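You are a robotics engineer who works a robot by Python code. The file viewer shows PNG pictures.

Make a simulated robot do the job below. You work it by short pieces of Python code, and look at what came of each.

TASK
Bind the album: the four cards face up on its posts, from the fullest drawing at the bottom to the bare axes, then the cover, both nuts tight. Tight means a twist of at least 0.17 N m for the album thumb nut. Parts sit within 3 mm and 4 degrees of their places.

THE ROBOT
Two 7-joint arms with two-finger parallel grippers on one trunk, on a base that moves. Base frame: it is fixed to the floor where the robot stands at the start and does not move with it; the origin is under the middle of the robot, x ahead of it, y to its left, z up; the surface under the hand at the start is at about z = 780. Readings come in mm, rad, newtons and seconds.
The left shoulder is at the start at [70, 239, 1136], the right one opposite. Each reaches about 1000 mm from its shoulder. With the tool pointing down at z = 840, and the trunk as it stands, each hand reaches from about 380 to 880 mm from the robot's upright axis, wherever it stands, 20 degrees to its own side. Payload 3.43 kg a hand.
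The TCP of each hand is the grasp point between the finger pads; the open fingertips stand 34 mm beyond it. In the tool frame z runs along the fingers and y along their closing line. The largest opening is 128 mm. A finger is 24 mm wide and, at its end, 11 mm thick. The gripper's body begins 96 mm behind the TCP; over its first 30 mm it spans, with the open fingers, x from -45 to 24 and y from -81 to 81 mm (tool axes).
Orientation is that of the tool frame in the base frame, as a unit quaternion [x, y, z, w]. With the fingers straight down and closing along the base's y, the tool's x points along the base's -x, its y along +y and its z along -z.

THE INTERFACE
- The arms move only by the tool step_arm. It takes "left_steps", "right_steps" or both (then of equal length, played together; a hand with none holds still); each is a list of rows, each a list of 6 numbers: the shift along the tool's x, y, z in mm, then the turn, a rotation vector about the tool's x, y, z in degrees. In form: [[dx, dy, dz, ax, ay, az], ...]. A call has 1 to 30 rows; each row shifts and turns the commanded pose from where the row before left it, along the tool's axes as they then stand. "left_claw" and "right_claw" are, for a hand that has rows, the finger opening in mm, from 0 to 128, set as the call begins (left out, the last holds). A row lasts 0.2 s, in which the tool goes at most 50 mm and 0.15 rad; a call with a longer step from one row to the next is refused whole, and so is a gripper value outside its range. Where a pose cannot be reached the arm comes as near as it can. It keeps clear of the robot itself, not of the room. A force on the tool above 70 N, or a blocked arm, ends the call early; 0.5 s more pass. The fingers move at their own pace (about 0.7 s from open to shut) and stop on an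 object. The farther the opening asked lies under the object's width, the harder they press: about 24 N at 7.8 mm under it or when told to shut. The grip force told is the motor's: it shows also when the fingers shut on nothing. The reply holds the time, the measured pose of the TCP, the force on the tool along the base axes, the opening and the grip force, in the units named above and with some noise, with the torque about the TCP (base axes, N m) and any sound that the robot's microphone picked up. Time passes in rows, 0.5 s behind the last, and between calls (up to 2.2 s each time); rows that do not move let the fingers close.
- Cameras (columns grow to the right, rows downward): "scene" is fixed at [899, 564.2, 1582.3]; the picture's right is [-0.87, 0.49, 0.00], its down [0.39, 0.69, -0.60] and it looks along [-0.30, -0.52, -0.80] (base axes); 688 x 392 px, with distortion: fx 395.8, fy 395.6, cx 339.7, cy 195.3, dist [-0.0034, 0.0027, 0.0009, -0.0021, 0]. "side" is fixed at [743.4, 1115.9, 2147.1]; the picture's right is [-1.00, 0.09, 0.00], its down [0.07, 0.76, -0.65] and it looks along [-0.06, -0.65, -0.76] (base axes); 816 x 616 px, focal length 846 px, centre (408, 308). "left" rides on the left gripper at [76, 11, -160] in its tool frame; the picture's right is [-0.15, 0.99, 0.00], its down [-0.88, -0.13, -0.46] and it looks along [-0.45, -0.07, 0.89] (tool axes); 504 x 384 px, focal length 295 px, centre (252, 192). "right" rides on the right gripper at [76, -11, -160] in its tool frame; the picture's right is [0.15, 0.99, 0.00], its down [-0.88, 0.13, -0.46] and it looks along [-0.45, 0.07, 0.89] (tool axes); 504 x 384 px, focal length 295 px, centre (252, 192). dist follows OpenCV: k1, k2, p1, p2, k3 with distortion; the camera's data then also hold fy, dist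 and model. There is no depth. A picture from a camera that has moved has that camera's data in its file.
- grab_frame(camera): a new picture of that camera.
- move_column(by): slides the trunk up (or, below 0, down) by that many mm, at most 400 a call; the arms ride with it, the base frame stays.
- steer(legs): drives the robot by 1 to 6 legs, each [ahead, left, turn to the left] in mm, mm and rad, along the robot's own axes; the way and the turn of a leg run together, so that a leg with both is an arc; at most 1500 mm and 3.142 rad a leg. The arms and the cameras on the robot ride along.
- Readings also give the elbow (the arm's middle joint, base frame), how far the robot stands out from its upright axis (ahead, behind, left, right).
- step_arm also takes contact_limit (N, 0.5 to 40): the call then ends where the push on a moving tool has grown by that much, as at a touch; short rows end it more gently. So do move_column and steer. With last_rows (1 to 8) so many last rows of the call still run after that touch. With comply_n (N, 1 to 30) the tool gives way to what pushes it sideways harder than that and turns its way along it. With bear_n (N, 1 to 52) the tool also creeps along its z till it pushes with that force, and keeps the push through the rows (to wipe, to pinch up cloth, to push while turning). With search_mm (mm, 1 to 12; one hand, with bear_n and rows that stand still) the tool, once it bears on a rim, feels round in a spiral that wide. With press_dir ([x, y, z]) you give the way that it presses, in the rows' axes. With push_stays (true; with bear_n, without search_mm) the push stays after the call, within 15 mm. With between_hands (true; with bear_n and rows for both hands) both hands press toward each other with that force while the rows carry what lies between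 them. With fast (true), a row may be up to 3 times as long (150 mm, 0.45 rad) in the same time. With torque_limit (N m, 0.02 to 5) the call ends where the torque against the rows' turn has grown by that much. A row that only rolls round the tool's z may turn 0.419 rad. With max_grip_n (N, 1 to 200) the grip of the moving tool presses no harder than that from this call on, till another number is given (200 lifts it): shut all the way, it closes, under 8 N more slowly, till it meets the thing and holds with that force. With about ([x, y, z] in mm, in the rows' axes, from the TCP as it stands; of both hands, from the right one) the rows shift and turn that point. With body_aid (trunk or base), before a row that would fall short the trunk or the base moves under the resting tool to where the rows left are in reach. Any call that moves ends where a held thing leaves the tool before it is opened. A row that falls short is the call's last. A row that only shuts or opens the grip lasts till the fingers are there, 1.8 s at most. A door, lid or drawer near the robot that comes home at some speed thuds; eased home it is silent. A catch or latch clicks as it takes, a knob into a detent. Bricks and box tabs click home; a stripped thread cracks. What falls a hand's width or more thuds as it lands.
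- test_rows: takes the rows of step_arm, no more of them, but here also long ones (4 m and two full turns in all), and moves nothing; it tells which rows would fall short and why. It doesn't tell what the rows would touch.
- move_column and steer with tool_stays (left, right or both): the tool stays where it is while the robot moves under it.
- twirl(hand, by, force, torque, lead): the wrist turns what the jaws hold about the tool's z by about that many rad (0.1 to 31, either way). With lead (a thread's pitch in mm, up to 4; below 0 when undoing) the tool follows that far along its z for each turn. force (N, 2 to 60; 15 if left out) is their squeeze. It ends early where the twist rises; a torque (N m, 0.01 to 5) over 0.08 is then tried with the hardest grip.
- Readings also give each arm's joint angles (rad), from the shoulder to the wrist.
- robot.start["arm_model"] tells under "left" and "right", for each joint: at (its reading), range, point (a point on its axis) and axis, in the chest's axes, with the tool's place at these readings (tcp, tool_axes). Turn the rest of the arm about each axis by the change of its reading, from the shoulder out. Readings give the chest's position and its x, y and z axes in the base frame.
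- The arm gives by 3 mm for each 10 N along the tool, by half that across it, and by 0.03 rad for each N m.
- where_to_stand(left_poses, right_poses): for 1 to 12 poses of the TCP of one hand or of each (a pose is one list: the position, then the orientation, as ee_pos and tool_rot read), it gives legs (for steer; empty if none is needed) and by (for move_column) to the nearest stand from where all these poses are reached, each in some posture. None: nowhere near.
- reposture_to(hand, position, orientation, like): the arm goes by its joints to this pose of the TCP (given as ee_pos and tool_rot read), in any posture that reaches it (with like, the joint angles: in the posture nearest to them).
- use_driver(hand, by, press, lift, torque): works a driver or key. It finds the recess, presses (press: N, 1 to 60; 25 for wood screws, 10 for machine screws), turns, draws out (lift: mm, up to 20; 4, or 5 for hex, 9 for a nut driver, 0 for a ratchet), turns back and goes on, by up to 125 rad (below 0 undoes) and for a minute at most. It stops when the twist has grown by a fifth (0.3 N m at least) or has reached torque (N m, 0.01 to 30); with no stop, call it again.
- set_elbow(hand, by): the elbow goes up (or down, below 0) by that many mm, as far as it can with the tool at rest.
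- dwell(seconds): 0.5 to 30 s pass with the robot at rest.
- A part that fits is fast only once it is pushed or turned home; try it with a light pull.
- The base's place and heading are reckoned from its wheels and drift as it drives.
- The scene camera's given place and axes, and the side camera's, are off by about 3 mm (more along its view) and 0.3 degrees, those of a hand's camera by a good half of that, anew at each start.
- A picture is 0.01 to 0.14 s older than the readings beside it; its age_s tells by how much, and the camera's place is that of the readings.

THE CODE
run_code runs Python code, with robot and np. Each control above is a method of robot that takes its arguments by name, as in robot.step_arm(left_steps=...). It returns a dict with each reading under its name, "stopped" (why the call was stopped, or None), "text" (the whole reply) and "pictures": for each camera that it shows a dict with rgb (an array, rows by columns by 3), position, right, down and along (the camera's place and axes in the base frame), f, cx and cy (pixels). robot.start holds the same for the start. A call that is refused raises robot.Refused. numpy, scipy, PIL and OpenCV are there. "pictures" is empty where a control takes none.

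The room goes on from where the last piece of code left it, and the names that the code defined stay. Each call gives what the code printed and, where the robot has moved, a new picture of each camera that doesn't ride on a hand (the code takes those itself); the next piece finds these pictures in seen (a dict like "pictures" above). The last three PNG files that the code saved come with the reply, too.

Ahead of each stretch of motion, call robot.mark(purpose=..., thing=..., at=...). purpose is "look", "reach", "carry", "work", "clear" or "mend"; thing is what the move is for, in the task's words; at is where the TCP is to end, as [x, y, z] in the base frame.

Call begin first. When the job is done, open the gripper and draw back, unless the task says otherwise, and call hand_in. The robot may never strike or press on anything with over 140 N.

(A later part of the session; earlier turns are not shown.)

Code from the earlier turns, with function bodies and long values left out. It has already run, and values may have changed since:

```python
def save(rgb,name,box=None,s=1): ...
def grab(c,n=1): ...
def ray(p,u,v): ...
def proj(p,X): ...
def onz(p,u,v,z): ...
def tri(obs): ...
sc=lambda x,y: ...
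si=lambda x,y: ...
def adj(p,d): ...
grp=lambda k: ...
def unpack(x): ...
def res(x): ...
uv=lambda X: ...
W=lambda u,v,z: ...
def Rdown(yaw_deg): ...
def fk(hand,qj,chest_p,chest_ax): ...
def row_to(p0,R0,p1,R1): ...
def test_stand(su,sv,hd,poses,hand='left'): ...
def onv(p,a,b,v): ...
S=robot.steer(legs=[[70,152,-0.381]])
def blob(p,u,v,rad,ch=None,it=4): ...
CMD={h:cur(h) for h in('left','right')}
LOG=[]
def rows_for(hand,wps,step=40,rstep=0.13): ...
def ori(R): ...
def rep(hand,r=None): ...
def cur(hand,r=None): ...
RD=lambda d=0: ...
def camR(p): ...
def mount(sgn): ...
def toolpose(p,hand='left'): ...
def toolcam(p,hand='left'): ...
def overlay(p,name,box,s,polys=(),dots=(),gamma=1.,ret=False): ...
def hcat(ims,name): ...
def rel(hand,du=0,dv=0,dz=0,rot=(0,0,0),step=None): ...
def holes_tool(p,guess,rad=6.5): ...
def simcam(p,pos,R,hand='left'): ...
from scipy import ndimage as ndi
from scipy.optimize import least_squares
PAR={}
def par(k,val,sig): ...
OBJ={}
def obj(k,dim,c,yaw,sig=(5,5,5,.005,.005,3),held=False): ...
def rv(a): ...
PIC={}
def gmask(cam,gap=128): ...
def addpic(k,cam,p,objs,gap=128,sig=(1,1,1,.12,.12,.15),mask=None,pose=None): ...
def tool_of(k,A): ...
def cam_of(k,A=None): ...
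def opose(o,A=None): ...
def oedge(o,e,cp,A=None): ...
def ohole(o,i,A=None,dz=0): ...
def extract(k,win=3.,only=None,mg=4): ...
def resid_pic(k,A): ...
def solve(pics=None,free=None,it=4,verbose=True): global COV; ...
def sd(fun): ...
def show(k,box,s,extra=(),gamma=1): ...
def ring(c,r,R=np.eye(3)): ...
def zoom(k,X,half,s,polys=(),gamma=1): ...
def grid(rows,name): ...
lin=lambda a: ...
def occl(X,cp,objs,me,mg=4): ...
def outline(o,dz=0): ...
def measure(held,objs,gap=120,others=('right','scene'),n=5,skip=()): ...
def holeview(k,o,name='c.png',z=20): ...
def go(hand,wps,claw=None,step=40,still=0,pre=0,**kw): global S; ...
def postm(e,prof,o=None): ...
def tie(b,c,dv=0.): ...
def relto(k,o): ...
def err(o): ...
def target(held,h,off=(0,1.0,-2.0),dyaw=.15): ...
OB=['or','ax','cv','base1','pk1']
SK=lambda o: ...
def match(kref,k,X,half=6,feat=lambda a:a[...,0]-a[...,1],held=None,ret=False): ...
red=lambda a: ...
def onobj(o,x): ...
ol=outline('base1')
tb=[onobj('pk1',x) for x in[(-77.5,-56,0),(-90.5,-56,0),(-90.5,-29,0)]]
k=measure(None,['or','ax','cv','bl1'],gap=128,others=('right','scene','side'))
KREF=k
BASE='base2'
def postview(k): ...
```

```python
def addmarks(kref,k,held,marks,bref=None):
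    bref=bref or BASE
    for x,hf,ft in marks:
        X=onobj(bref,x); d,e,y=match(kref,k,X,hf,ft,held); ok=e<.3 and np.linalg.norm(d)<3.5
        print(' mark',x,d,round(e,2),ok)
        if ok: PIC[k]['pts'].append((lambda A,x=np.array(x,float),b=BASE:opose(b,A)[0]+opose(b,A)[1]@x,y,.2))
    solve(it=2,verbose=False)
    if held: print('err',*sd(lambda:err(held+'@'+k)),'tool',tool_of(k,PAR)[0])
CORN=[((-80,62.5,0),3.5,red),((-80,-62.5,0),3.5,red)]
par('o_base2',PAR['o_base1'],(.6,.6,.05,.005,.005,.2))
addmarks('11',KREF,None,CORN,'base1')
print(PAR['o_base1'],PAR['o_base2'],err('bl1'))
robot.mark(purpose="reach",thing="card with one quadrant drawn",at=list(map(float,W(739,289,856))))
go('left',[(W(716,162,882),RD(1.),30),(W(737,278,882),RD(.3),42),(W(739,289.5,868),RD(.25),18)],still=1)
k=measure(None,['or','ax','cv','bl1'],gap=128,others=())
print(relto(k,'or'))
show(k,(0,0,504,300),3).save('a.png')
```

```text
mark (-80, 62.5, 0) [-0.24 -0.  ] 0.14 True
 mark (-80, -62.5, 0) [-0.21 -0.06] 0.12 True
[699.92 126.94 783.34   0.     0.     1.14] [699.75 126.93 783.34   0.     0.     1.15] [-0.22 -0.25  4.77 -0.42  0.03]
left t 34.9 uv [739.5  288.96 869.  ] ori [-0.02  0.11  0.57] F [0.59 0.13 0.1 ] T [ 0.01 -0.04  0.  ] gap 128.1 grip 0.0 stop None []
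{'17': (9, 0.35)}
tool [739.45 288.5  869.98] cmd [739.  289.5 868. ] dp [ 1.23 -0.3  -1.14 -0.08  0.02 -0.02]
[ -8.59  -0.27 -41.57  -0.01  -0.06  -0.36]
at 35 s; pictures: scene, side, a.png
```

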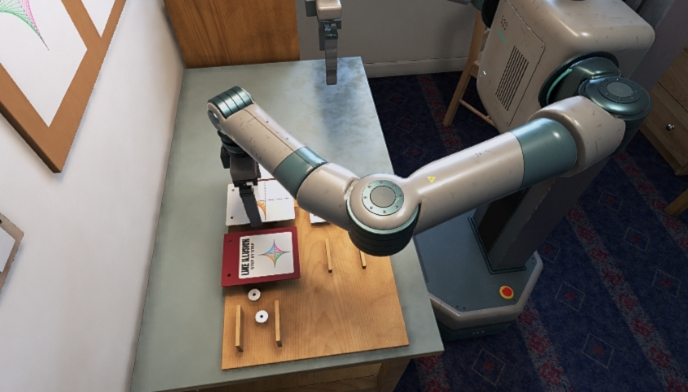

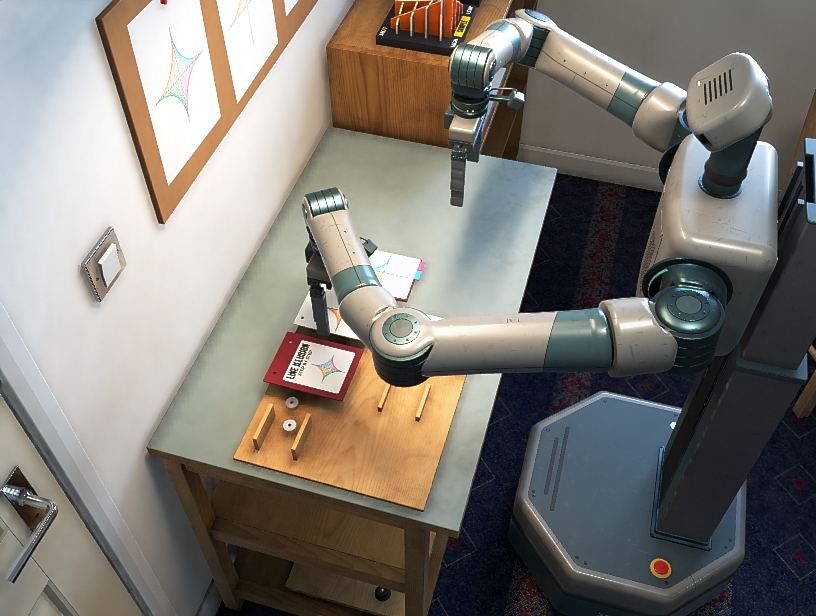

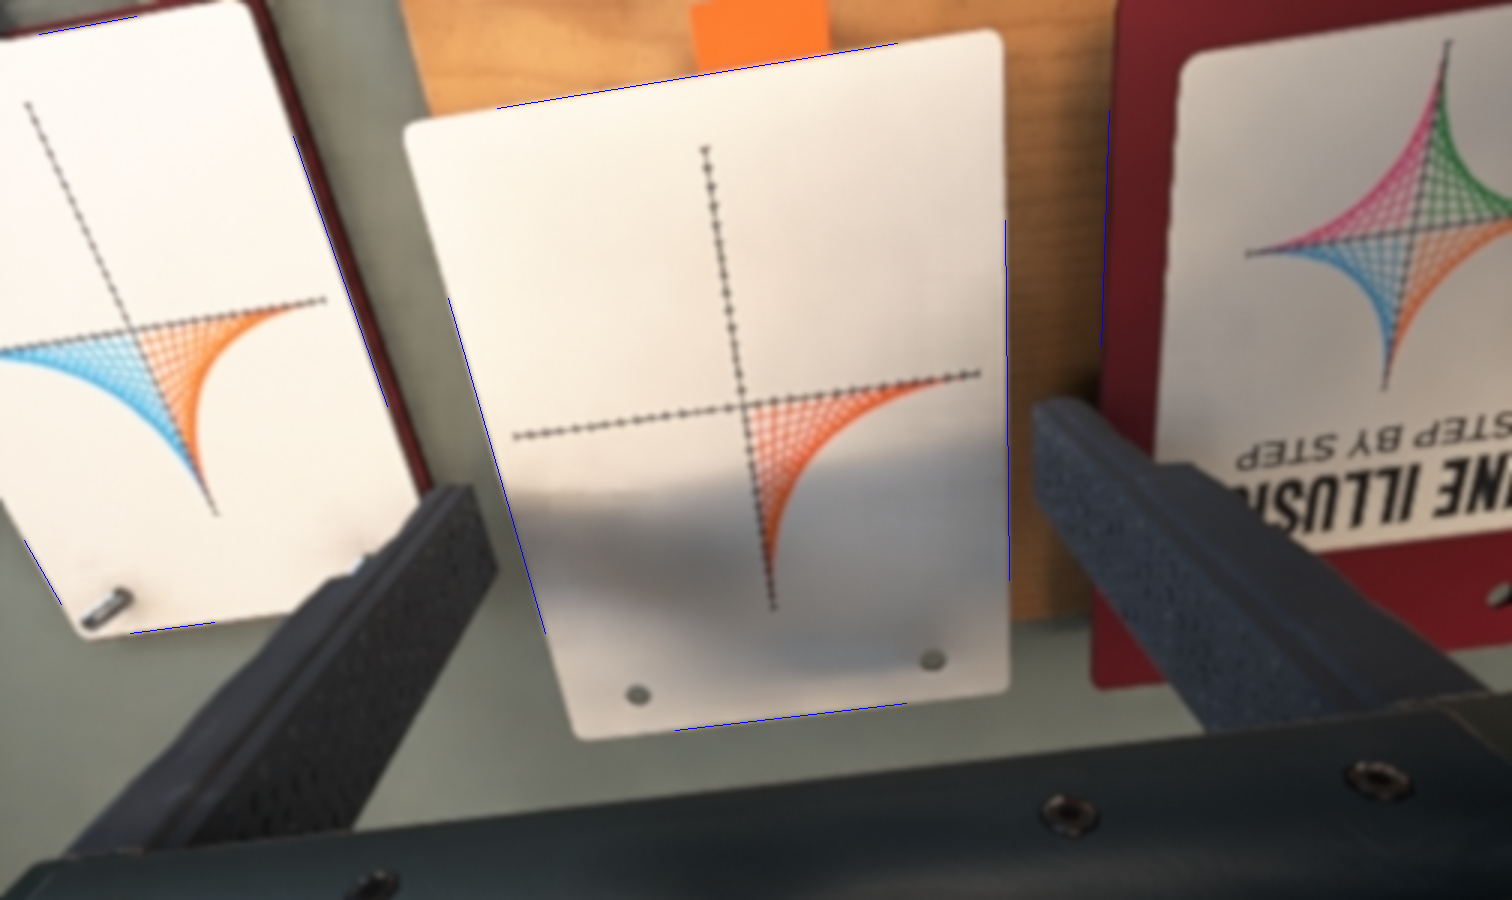

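```python
go('left',[rel('left',0,.3,-13.8,(0,0,-.2))],step=8)
go('left',[],claw=105,still=1,max_grip_n=14)
obj('orH','d_card',(-8.5,-.6,-27.5),0.,(3,3,3,1,1,1),True)
k=measure('orH',['ax','cv','bl1'],gap=120,others=())
assert 117<S['left_finger_gap']<121 and -30<PAR['o_orH'][2]<-24
tp,tR=target('orH',26.5,off=(0,1.5,-2.2)); print(uv(tp),ori(tR))
robot.mark(purpose="carry",thing="card with one quadrant drawn",at=list(map(float,tp+[0,0,-13])))
go('left',[rel('left',0,0,10,step=10),(W(738,282,877),RD(.2),20),(W(713,153,876),tR,34),(tp+W(1,5,30),tR,34),(tp+W(0,0,12),tR,26),(tp,tR,6)],still=1)
OB=['ax','cv','base2','bl1','pk1']
k=measure('orH',OB,skip=SK('pk1')+SK('bl1')+SK('base2'))
TABM=[((-89,-54.5,2.5),6,red)]
addmarks(KREF,k,'orH',CORN+TABM)
holeview(k,'orH@'+k,z=21)
grid([[show(k,(0,0,504,300),2.4),show(k+'right',(220,130,400,290),4)]],'a.png')
```

```text
left t 35.8 uv [739.98 289.37 856.  ] ori [-0.04  0.22 -0.01] F [0.85 0.56 0.6 ] T [ 0.    0.   -0.01] gap 128.1 grip 0.1 stop None []
left t 36.6 uv [739.41 289.46 855.8 ] ori [-0.04  0.22 -0.01] F [0.31 1.1  0.9 ] T [ 0.   -0.03 -0.02] gap 119.4 grip 14.1 stop None []
{'18': (10, 0.24)}
tool [738.77 288.81 856.  ] cmd [739.  289.8 854.2] dp [-0.21  0.1   0.31 -0.    0.04  0.08]
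err [ 29.88 160.35  45.18  -0.9    0.13] [0.37 0.44 0.59 0.13 0.34] inhand [ -8.91  -0.45 -27.45   0.19  -0.08   0.13]
[708.68 129.09 835.03] [-0.09  0.04  1.18]
left t 39.7 uv [705.89 126.55 836.7 ] ori [-0.23 -0.04  1.13] F [-0.13  0.59 -0.7 ] T [ 0.   -0.03  0.02] gap 119.3 grip 14.0 stop None []
{'19': (4, 0.32), '19right': (10, 0.5), '19scene': (8, 0.41)}
tool [707.15 127.23 836.57] cmd [708.68 129.09 835.03] dp [-0.09 -0.77 -0.86 -0.    0.02  0.02]
err [-1.65 -0.49 25.93  0.06 -0.08] [0.43 0.46 0.6  0.16 0.22] inhand [ -8.94  -0.54 -27.49   0.23  -0.07   0.13]
 mark (-80, 62.5, 0) [-35.06   1.77] 0.46 False
 mark (-80, -62.5, 0) [-0.35  0.69] 0.4 False
 mark (-89, -54.5, 2.5) [0.21 0.19] 0.04 True
err [-1.82 -0.61 26.05  0.06 -0.09] [0.24 0.41 0.56 0.14 0.21] tool [707.03 127.18 836.67]
at 40 s; pictures: scene, side, c.png, a.png
```

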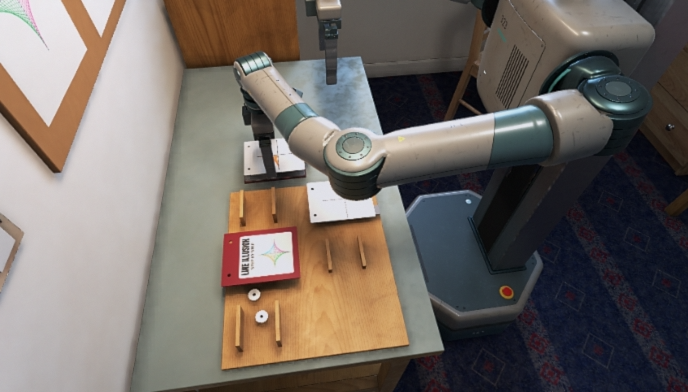

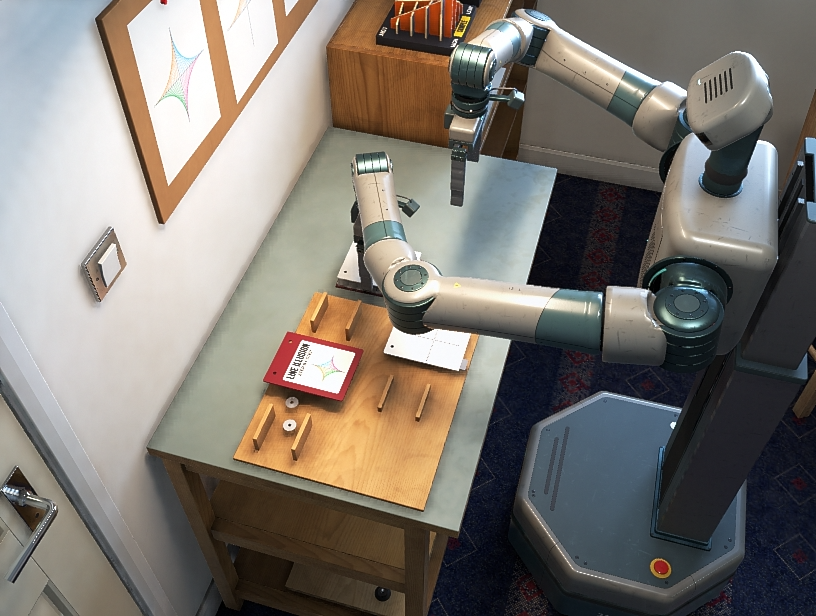

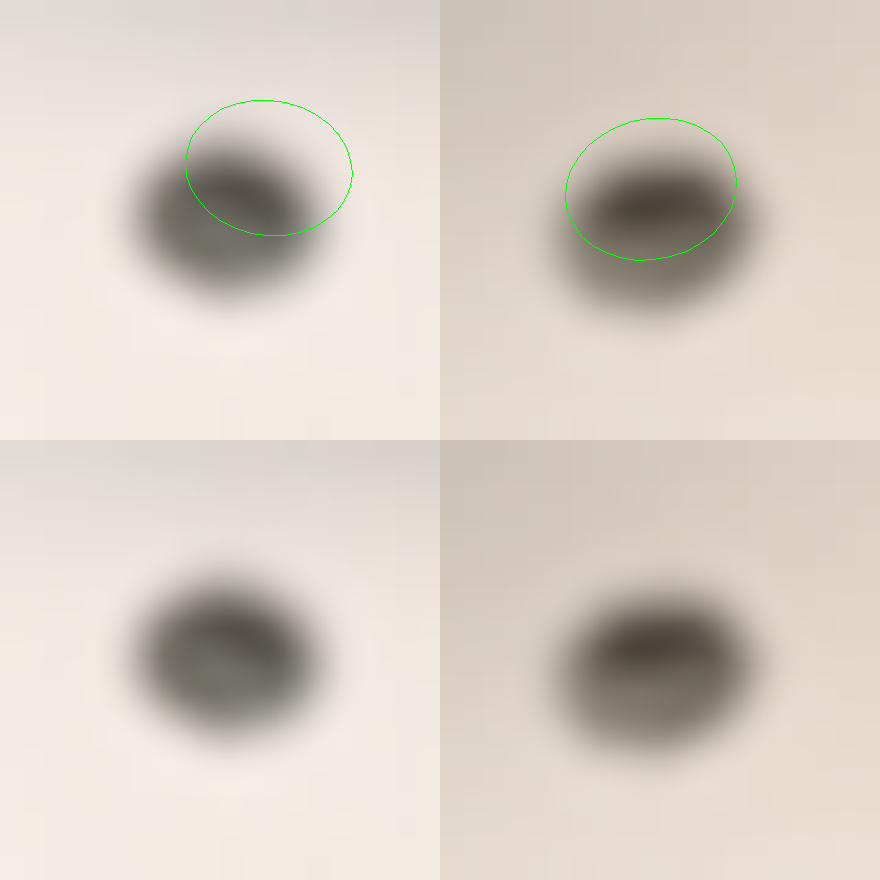

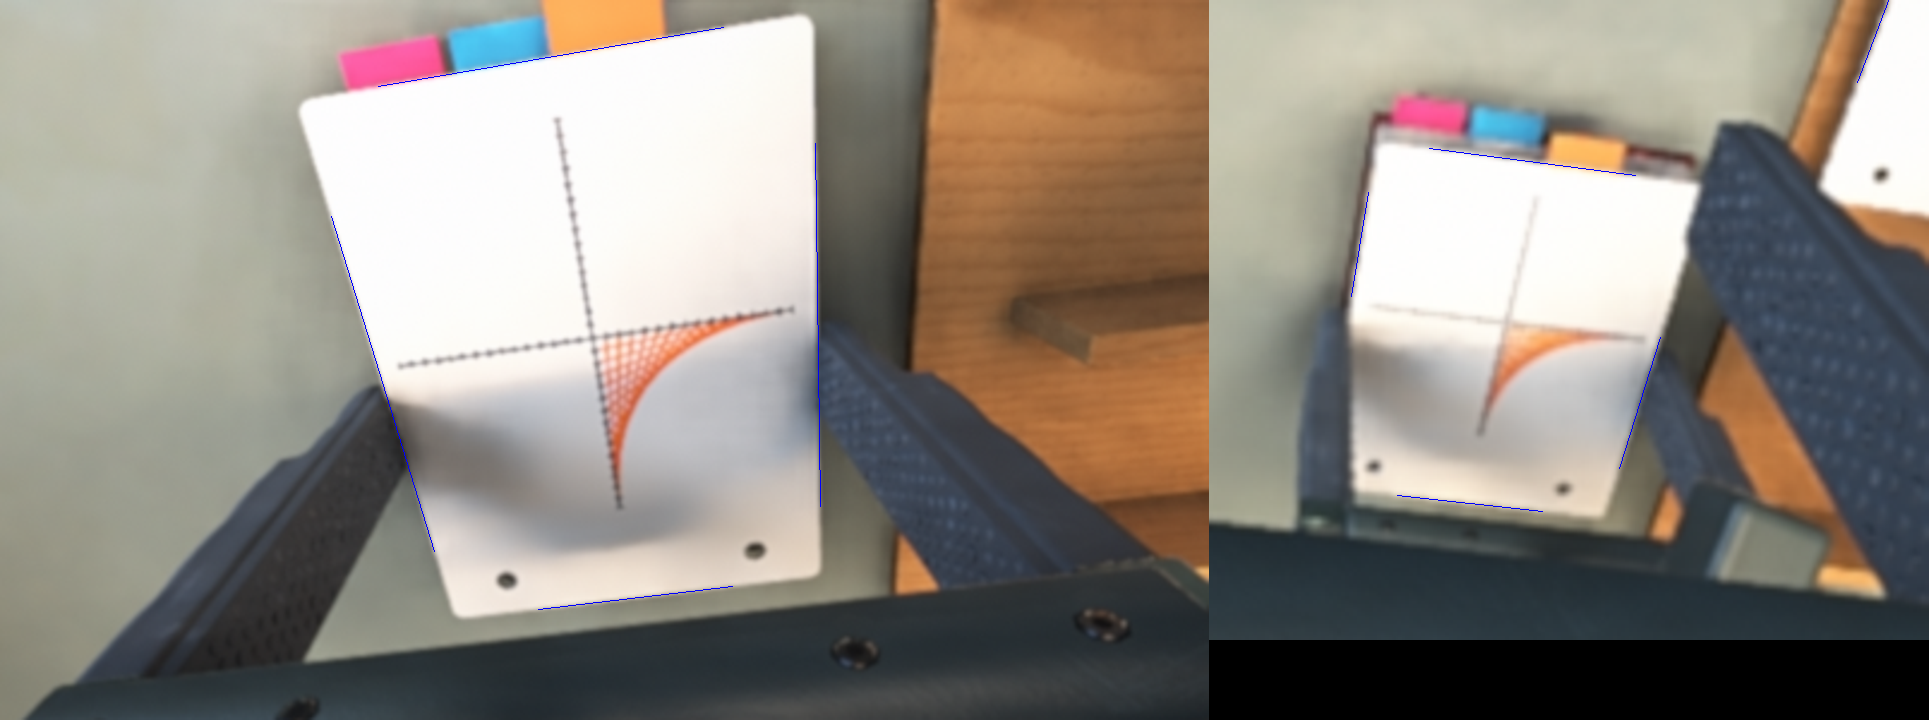

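```python
go('left',[rel('left',1.2,.5,-1.5)],still=1)
k=measure('orH',OB,skip=SK('pk1')+SK('bl1')+SK('base2'))
addmarks(KREF,k,'orH',TABM)
```

```text
left t 40.4 uv [708.62 127.54 835.3 ] ori [-0.23 -0.04  1.13] F [ 0.37 -0.93 -1.  ] T [ 0.01 -0.01  0.  ] gap 119.3 grip 13.7 stop None []
{'20': (4, 0.3), '20right': (10, 0.47), '20scene': (8, 0.39)}
tool [708.33 127.25 835.05] cmd [709.88 129.59 833.53] dp [-0.09  0.24  0.13 -0.    0.03  0.07]
err [-0.56 -0.65 24.54 -0.04 -0.13] [0.42 0.45 0.58 0.15 0.19] inhand [ -8.99  -0.53 -27.33   0.22  -0.07   0.13]
 mark (-89, -54.5, 2.5) [-0.06  0.11] 0.05 True
err [-0.52 -0.69 24.54 -0.02 -0.13] [0.24 0.41 0.55 0.13 0.18] tool [708.37 127.21 835.04]
at 40 s; pictures: scene, side
```

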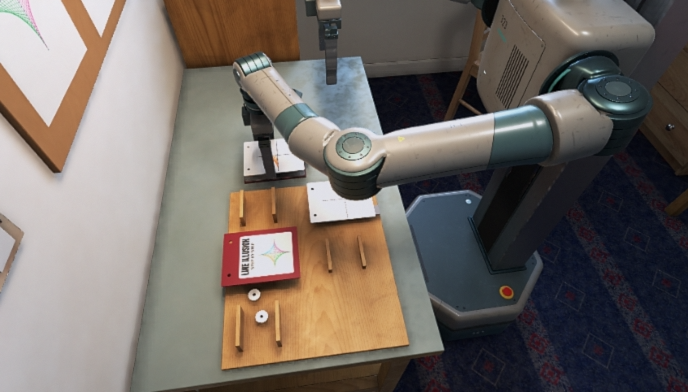

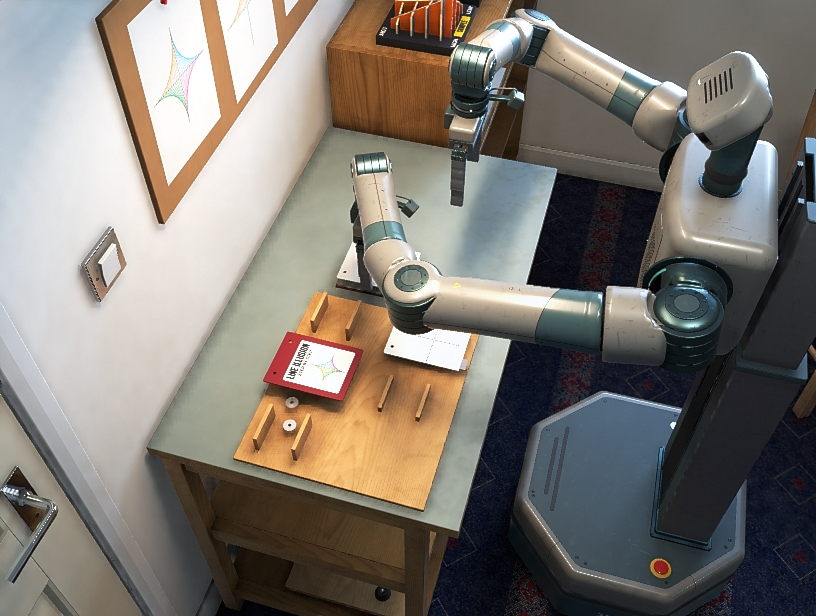

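```python
go('left',[rel('left',.25,.6,-.8),rel('left',.25,.6,-7)],step=1.6,contact_limit=2.5)
k=measure('orH',OB,skip=SK('pk1')+SK('bl1')+SK('base2'))
addmarks(KREF,k,'orH',TABM)
holeview(k,'orH@'+k,z=21)
```

```text
left t 41.6 uv [709.56 128.68 832.2 ] ori [-0.23 -0.04  1.13] F [-0.35  0.61 -0.4 ] T [ 0.02 -0.    0.01] gap 119.3 grip 13.8 stop stopped in row 4 (left hand): the force on the tool changed by as much as was asked; the commanded pose now lies on the row's line, as far along as the tool got []
{'21': (4, 0.62), '21right': (10, 0.53), '21scene': (8, 0.35)}
tool [709.98 128.04 833.14] cmd [709.56 128.68 832.2 ] dp [ 0.13 -0.91  0.62 -0.    0.01  0.02]
err [ 1.08  0.19 22.93  0.08 -0.02] [0.41 0.44 0.58 0.15 0.17] inhand [ -9.03  -0.6  -27.14   0.23  -0.07   0.13]
 mark (-89, -54.5, 2.5) [0.66 0.3 ] 0.05 True
err [ 0.55  0.03 23.23  0.06 -0.04] [0.24 0.41 0.55 0.13 0.17] tool [709.55 127.97 833.43]
at 42 s; pictures: scene, side, c.png
```

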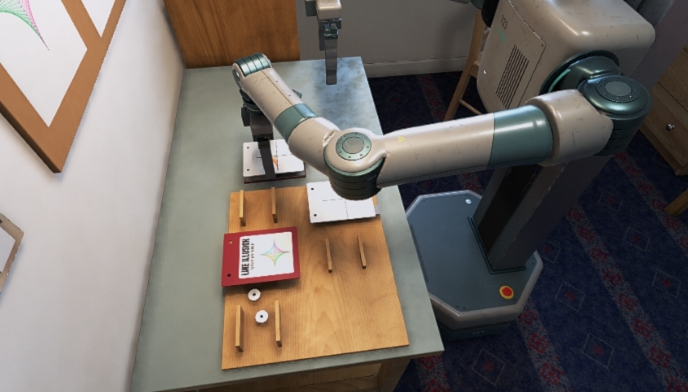

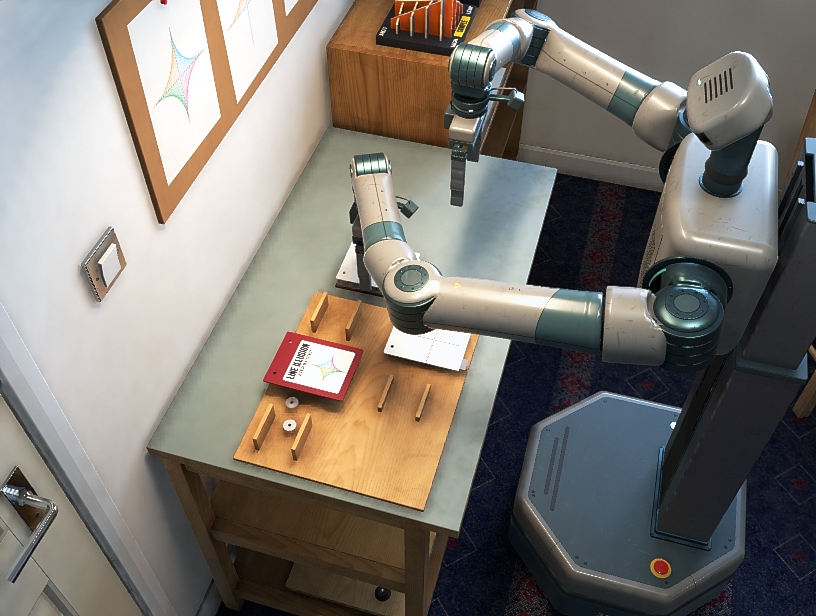

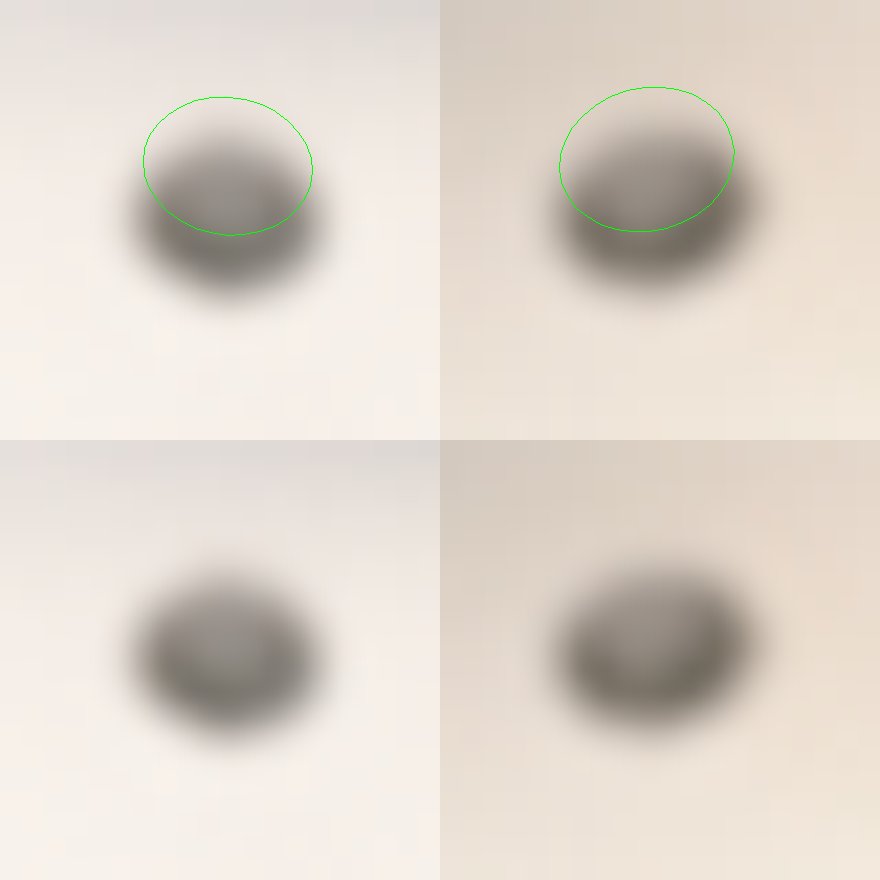

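```python
CMD['left']=(W(710.13,130.19,831.3),LOG[-1][1][1])
go('left',[rel('left',-.8,0,0),rel('left',-.8,0,-5)],step=1.3,contact_limit=2.5)
k=measure('orH',OB,skip=SK('pk1')+SK('bl1')+SK('base2'))
addmarks(KREF,k,'orH',TABM)
holeview(k,'orH@'+k,z=21)
```

```text
left t 43.0 uv [708.95 129.94 828.6 ] ori [-0.23 -0.04  1.13] F [ 0.86 -0.52 -0.6 ] T [-0.03 -0.01 -0.03] gap 119.3 grip 13.7 stop None []
{'22': (4, 0.31), '22right': (10, 0.86), '22scene': (8, 0.38)}
tool [709.25 129.14 829.9 ] cmd [709.33 130.19 826.3 ] dp [-0.59  0.07 -1.14  0.    0.02  0.05]
err [ 0.22  1.22 19.72  0.1  -0.1 ] [0.41 0.44 0.57 0.15 0.16] inhand [ -9.1   -0.59 -27.13   0.23  -0.09   0.14]
 mark (-89, -54.5, 2.5) [0.7  0.28] 0.06 True
err [-0.34  1.07 20.05  0.08 -0.11] [0.23 0.41 0.55 0.13 0.16] tool [708.78 129.07 830.23]
at 43 s; pictures: scene, side, c.png
```

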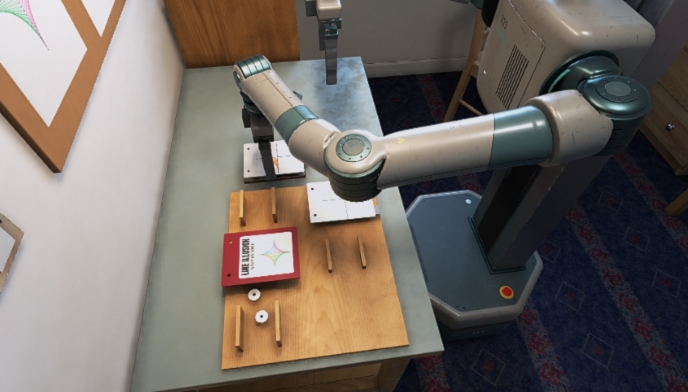

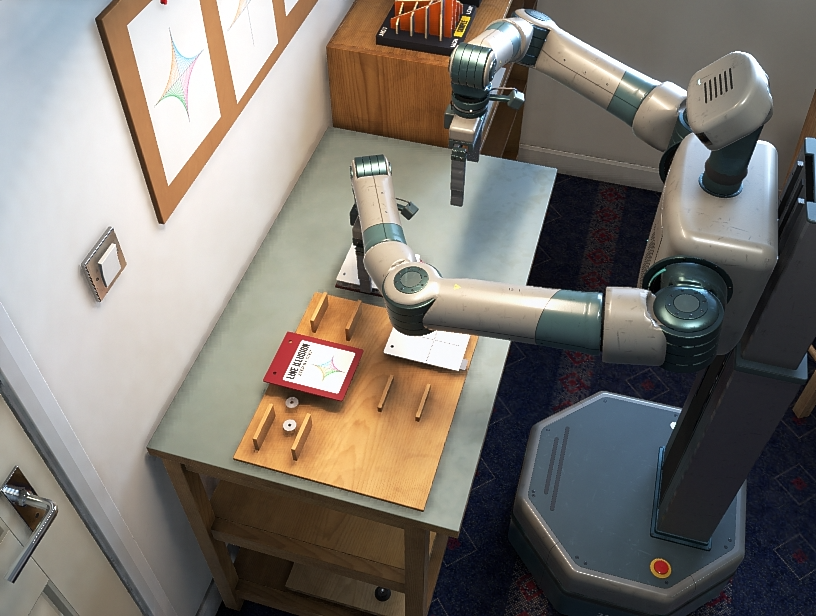

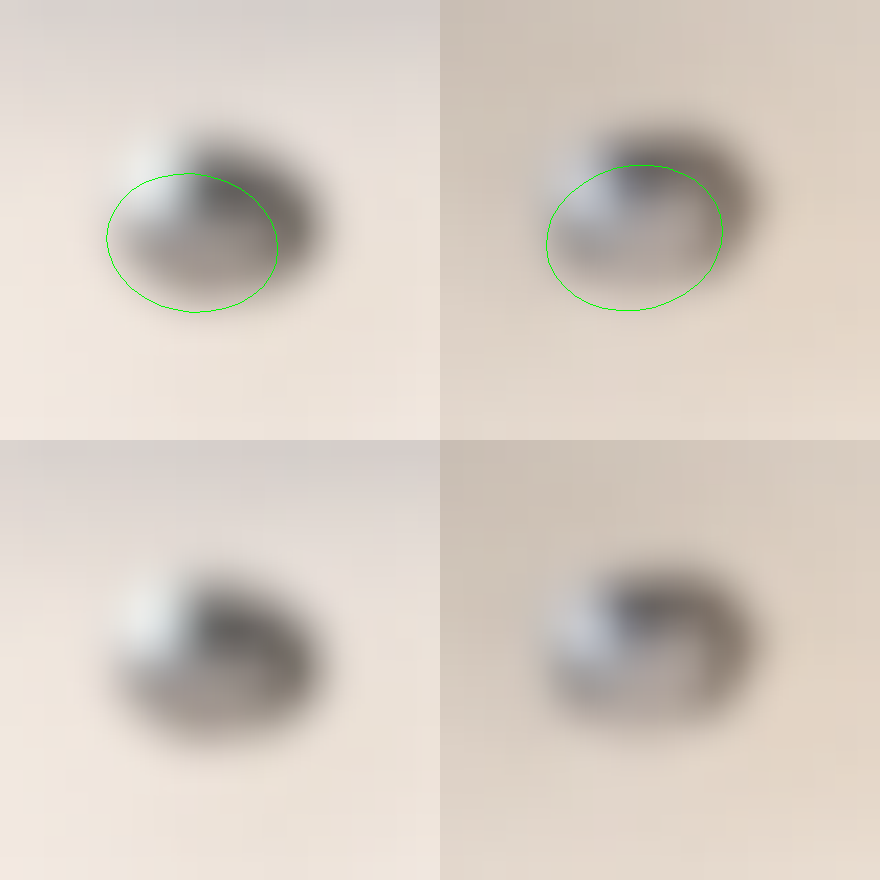

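```python
CMD['left']=(CMD['left'][0]+[0,0,1.4],CMD['left'][1])
go('left',[rel('left',0,-.5,-6.2)],step=3.2,contact_limit=3)
robot.mark(purpose="clear",thing="card with one quadrant drawn",at=list(map(float,W(703,135,873))))
go('left',[rel('left',0,0,14,step=14),rel('left',-6,6,51,step=40)],claw=128,pre=2)
obj('or1','d_card',PAR['o_bl1'][:3]+[0,0,2],PAR['o_pk1'][5],(3,3,3,.5,.5,2))
k=measure(None,['ax','cv','or1'],gap=128,others=('right','scene','side'))
OBJ['base3']=OBJ['base2']; par('o_base3',PAR['o_base2'],(.8,.8,.05,.005,.005,.25)); BASE='base3'
addmarks(KREF,k,None,CORN,'base2'); KREF=k
print(PAR['o_base3'],PAR['o_or1'],err('or1'),PAR['o_ax'])
show(k,(0,0,504,300),3).save('a.png'); postview(k)
```

```text
left t 43.9 uv [709.25 128.66 823.8 ] ori [-0.25  0.07  1.13] F [ 0.02  0.22 -0.2 ] T [0.02 0.01 0.  ] gap 119.3 grip 13.9 stop None []
left t 45.5 uv [704.16 132.97 874.  ] ori [-0.25  0.07  1.13] F [ 0.37 -0.39  0.8 ] T [-0.    0.01  0.03] gap 128.1 grip 0.0 stop None []
{'23': (4, 0.44), '23right': (10, 0.44), '23scene': (8, 0.57), '23side': (9, 0.56)}
tool [705.55 133.67 873.29] cmd [703.33 135.69 872.5 ] dp [ 0.31  0.09 -0.11  0.   -0.04 -0.06]
 mark (-80, 62.5, 0) [ 0.4  -0.04] 0.05 True
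 mark (-80, -62.5, 0) [0.35 0.4 ] 0.21 True
[700.09 127.32 783.34   0.    -0.     1.18] [700.01 127.35 790.22  -0.15  -0.16   1.06] [-0.25 -0.1   7.06 -0.11 -0.15] [541.12 288.   805.47   0.     0.     0.17]
at 46 s; pictures: scene, side, a.png, b.png
```

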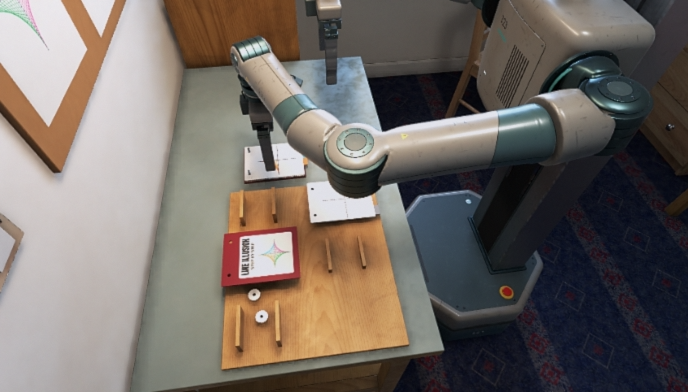

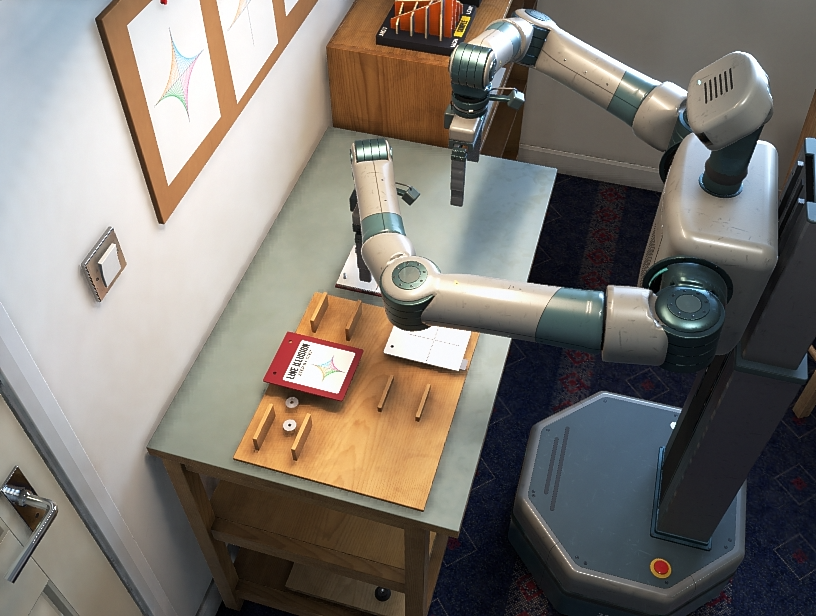

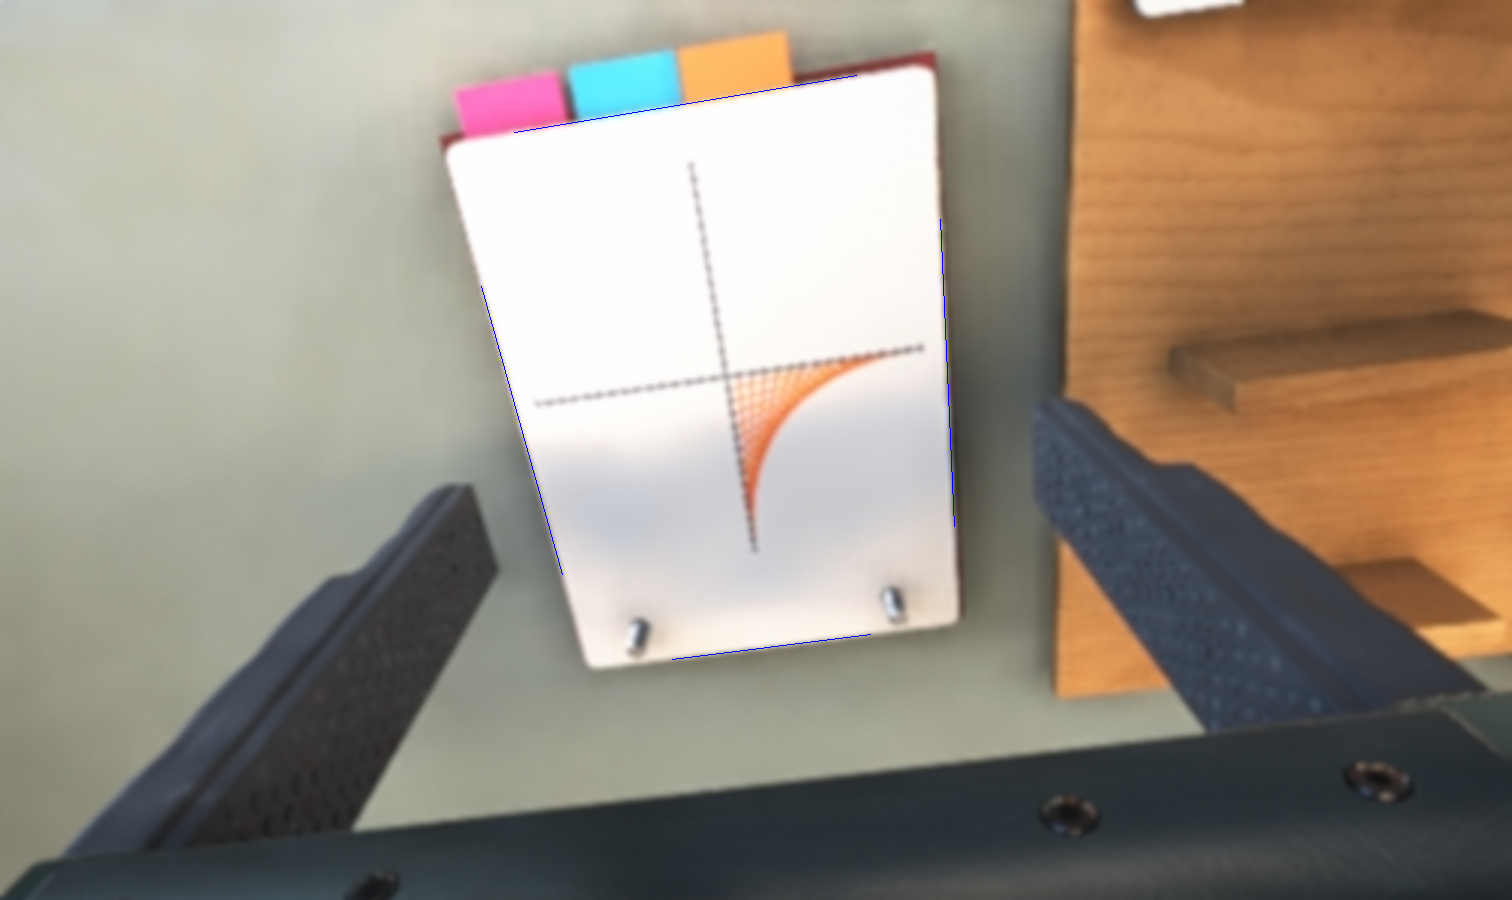

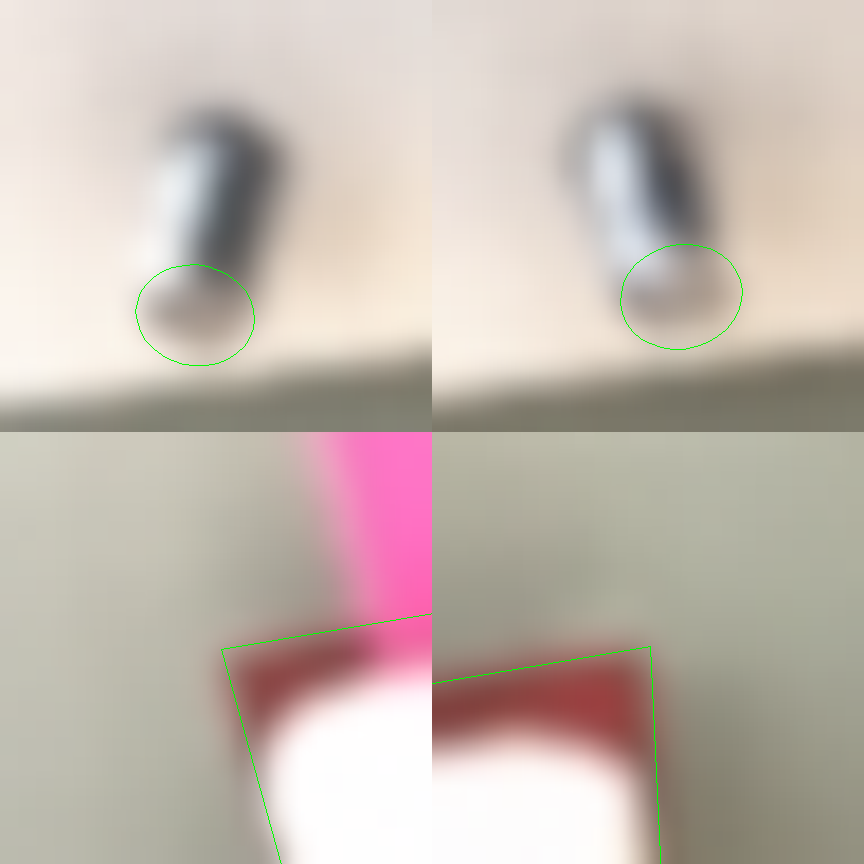

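```python
robot.mark(purpose="reach",thing="card with the bare axes",at=list(map(float,W(549,289,833))))
go('left',[(W(685,165,879),RD(1.),36),(W(572,272,874),RD(.3),42),(W(550,287,860),RD(.2),32),(W(548.5,289.3,843),RD(.2),18)],still=1)
k=measure(None,['ax','cv','or1'],gap=128,others=())
d=relto(k,'ax'); print(d)
show(k,(0,0,504,300),3).save('a.png')
```

```text
left t 48.1 uv [547.21 285.47 844.9 ] ori [ 0.    0.   -0.01] F [ 0.04 -0.09  0.3 ] T [-0.01 -0.01  0.  ] gap 128.1 grip 0.1 stop None []
{'24': (5, 0.71)}
tool [547.97 285.56 846.82] cmd [548.5 289.3 843. ] dp [-0.44 -0.44  1.83 -0.07  0.02 -0.09]
[ -6.98   2.36 -41.33  -0.     0.21   0.14]
at 48 s; pictures: scene, side, a.png
```

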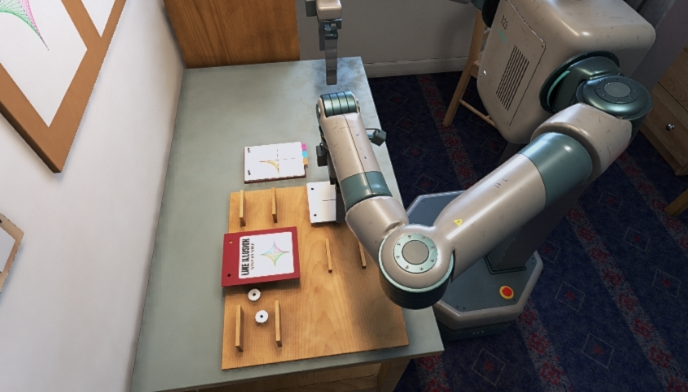

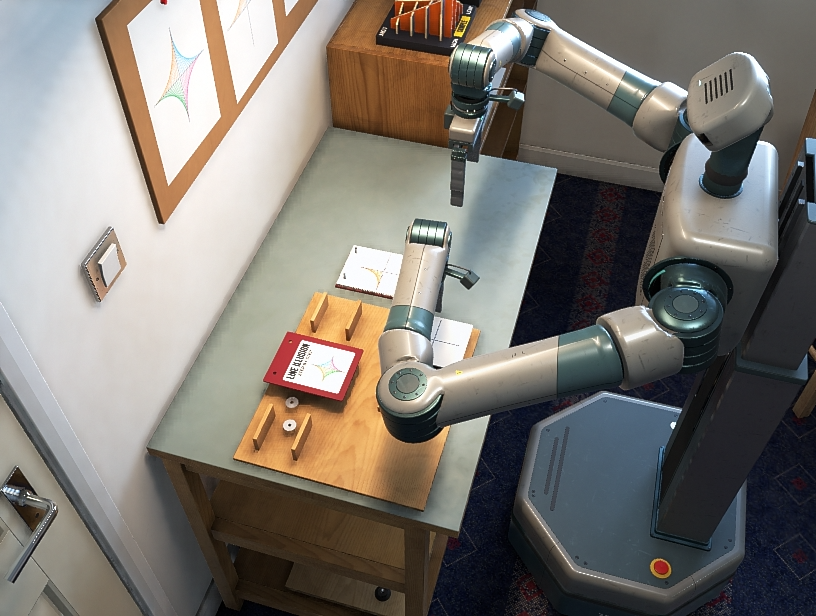

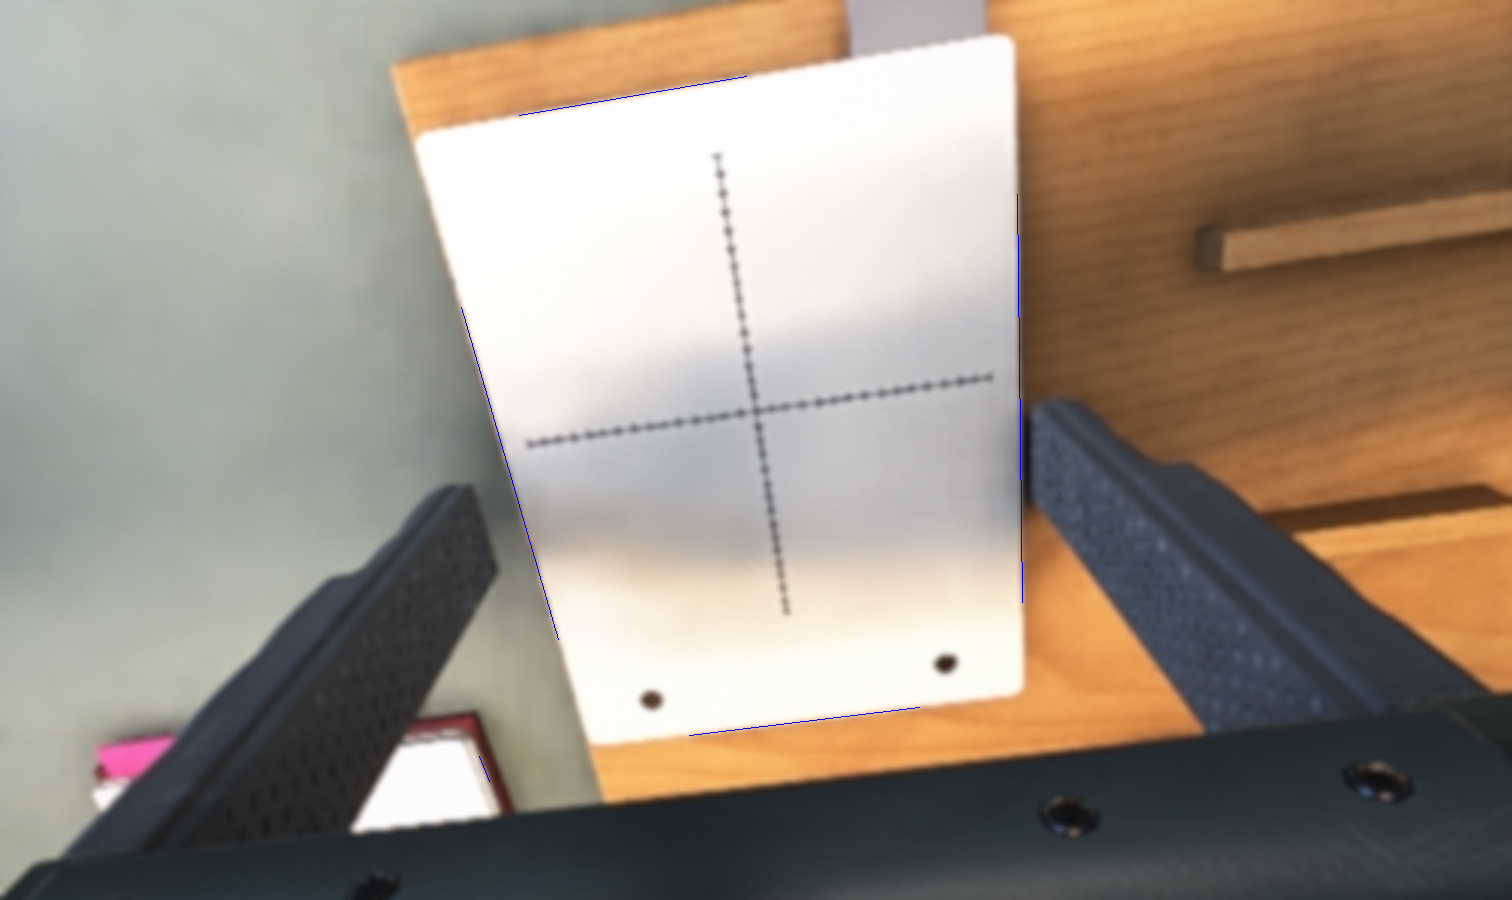

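```python
PIC['24']['edges']=[e for e in PIC['24']['edges'] if e[0]=='ax']
go('left',[rel('left',0,2.7,-4.5),rel('left',0,2.7,-13.6)],step=9.5)
go('left',[],claw=105,still=1,max_grip_n=14)
obj('axH','d_card',(-7.5,-.6,-27.5),0.,(3,3,3,1,1,1),True)
k=measure('axH',['cv'],gap=120,others=())
assert 117<S['left_finger_gap']<121 and -30<PAR['o_axH'][2]<-24
tp,tR=target('axH',26.,off=(-.3,1.5,-2.2)); print(uv(tp),ori(tR))
robot.mark(purpose="carry",thing="card with the bare axes",at=list(map(float,tp+[0,0,-9])))
go('left',[rel('left',0,0,12,step=12),(W(549,286,866),RD(.2),28),(W(570,265,878),RD(.3),34),(W(688,160,878),tR,42),(tp+W(-3,6,32),tR,34),(tp+W(0,0,12),tR,26),(tp,tR,6)],still=1)
OB=['cv','base3','or1','bl1','pk1']; SKP=SK('pk1')+SK('bl1')+SK('or1')+SK('base3')
k=measure('axH',OB,skip=SKP)
blue=lambda a:(a[...,2]-a[...,0])/(a[...,2]+a[...,0]+1)
TABM=[((-89,-54.5,2.5),6,red),((-89,-26,4.5),6,blue)]
addmarks(KREF,k,'axH',CORN+TABM)
holeview(k,'axH@'+k,z=21)
grid([[show(k,(0,0,504,300),2.4),show(k+'right',(220,130,400,290),4)]],'a.png')
```

```text
left t 48.9 uv [548.69 290.07 831.4 ] ori [ 0.    0.   -0.01] F [-0.07 -0.35 -0.4 ] T [ 0.04  0.01 -0.03] gap 128.1 grip 0.1 stop None []
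left t 49.8 uv [548.84 290.23 831.4 ] ori [-0.02  0.11 -0.01] F [-0.05 -0.67  0.7 ] T [-0.01  0.01 -0.03] gap 119.1 grip 14.2 stop None []
{'25': (4, 0.09)}
tool [548.24 289.97 832.88] cmd [548.5 292.  829.4] dp [0. 0. 0. 0. 0. 0.]
err [-159.34  161.     23.46   -0.97    0.07] [1.09 1.11 1.31 0.21 0.35] inhand [ -7.36  -0.54 -26.21   0.04  -0.05   0.11]
[707.15 129.51 833.31] [-0.02  0.02  1.22]
left t 53.2 uv [706.8  128.85 833.9 ] ori [0.2  0.16 1.38] F [ 0.83  0.88 -0.4 ] T [-0.04 -0.03 -0.06] gap 119.0 grip 13.6 stop None []
{'26': (4, 0.21), '26right': (6, 0.72), '26scene': (6, 0.4)}
tool [706.67 128.07 834.29] cmd [707.15 129.51 833.31] dp [-0.87 -0.    0.07 -0.02  0.01  0.03]
err [-1.06  0.48 24.85  0.28  0.18] [0.53 0.61 0.66 0.18 0.25] inhand [ -7.46  -0.51 -26.08  -0.03  -0.02   0.11]
 mark (-80, 62.5, 0) [1.37 0.39] 0.84 False
 mark (-80, -62.5, 0) [ 0.62 -1.11] 0.25 True
 mark (-89, -54.5, 2.5) [-0.27 -0.18] 0.05 True
 mark (-89, -26, 4.5) [-0.21 -0.18] 0.12 True
err [-0.99  0.39 24.46  0.22  0.23] [0.24 0.42 0.6  0.15 0.24] tool [706.77 127.99 833.74]
at 53 s; pictures: scene, side, c.png, a.png
```

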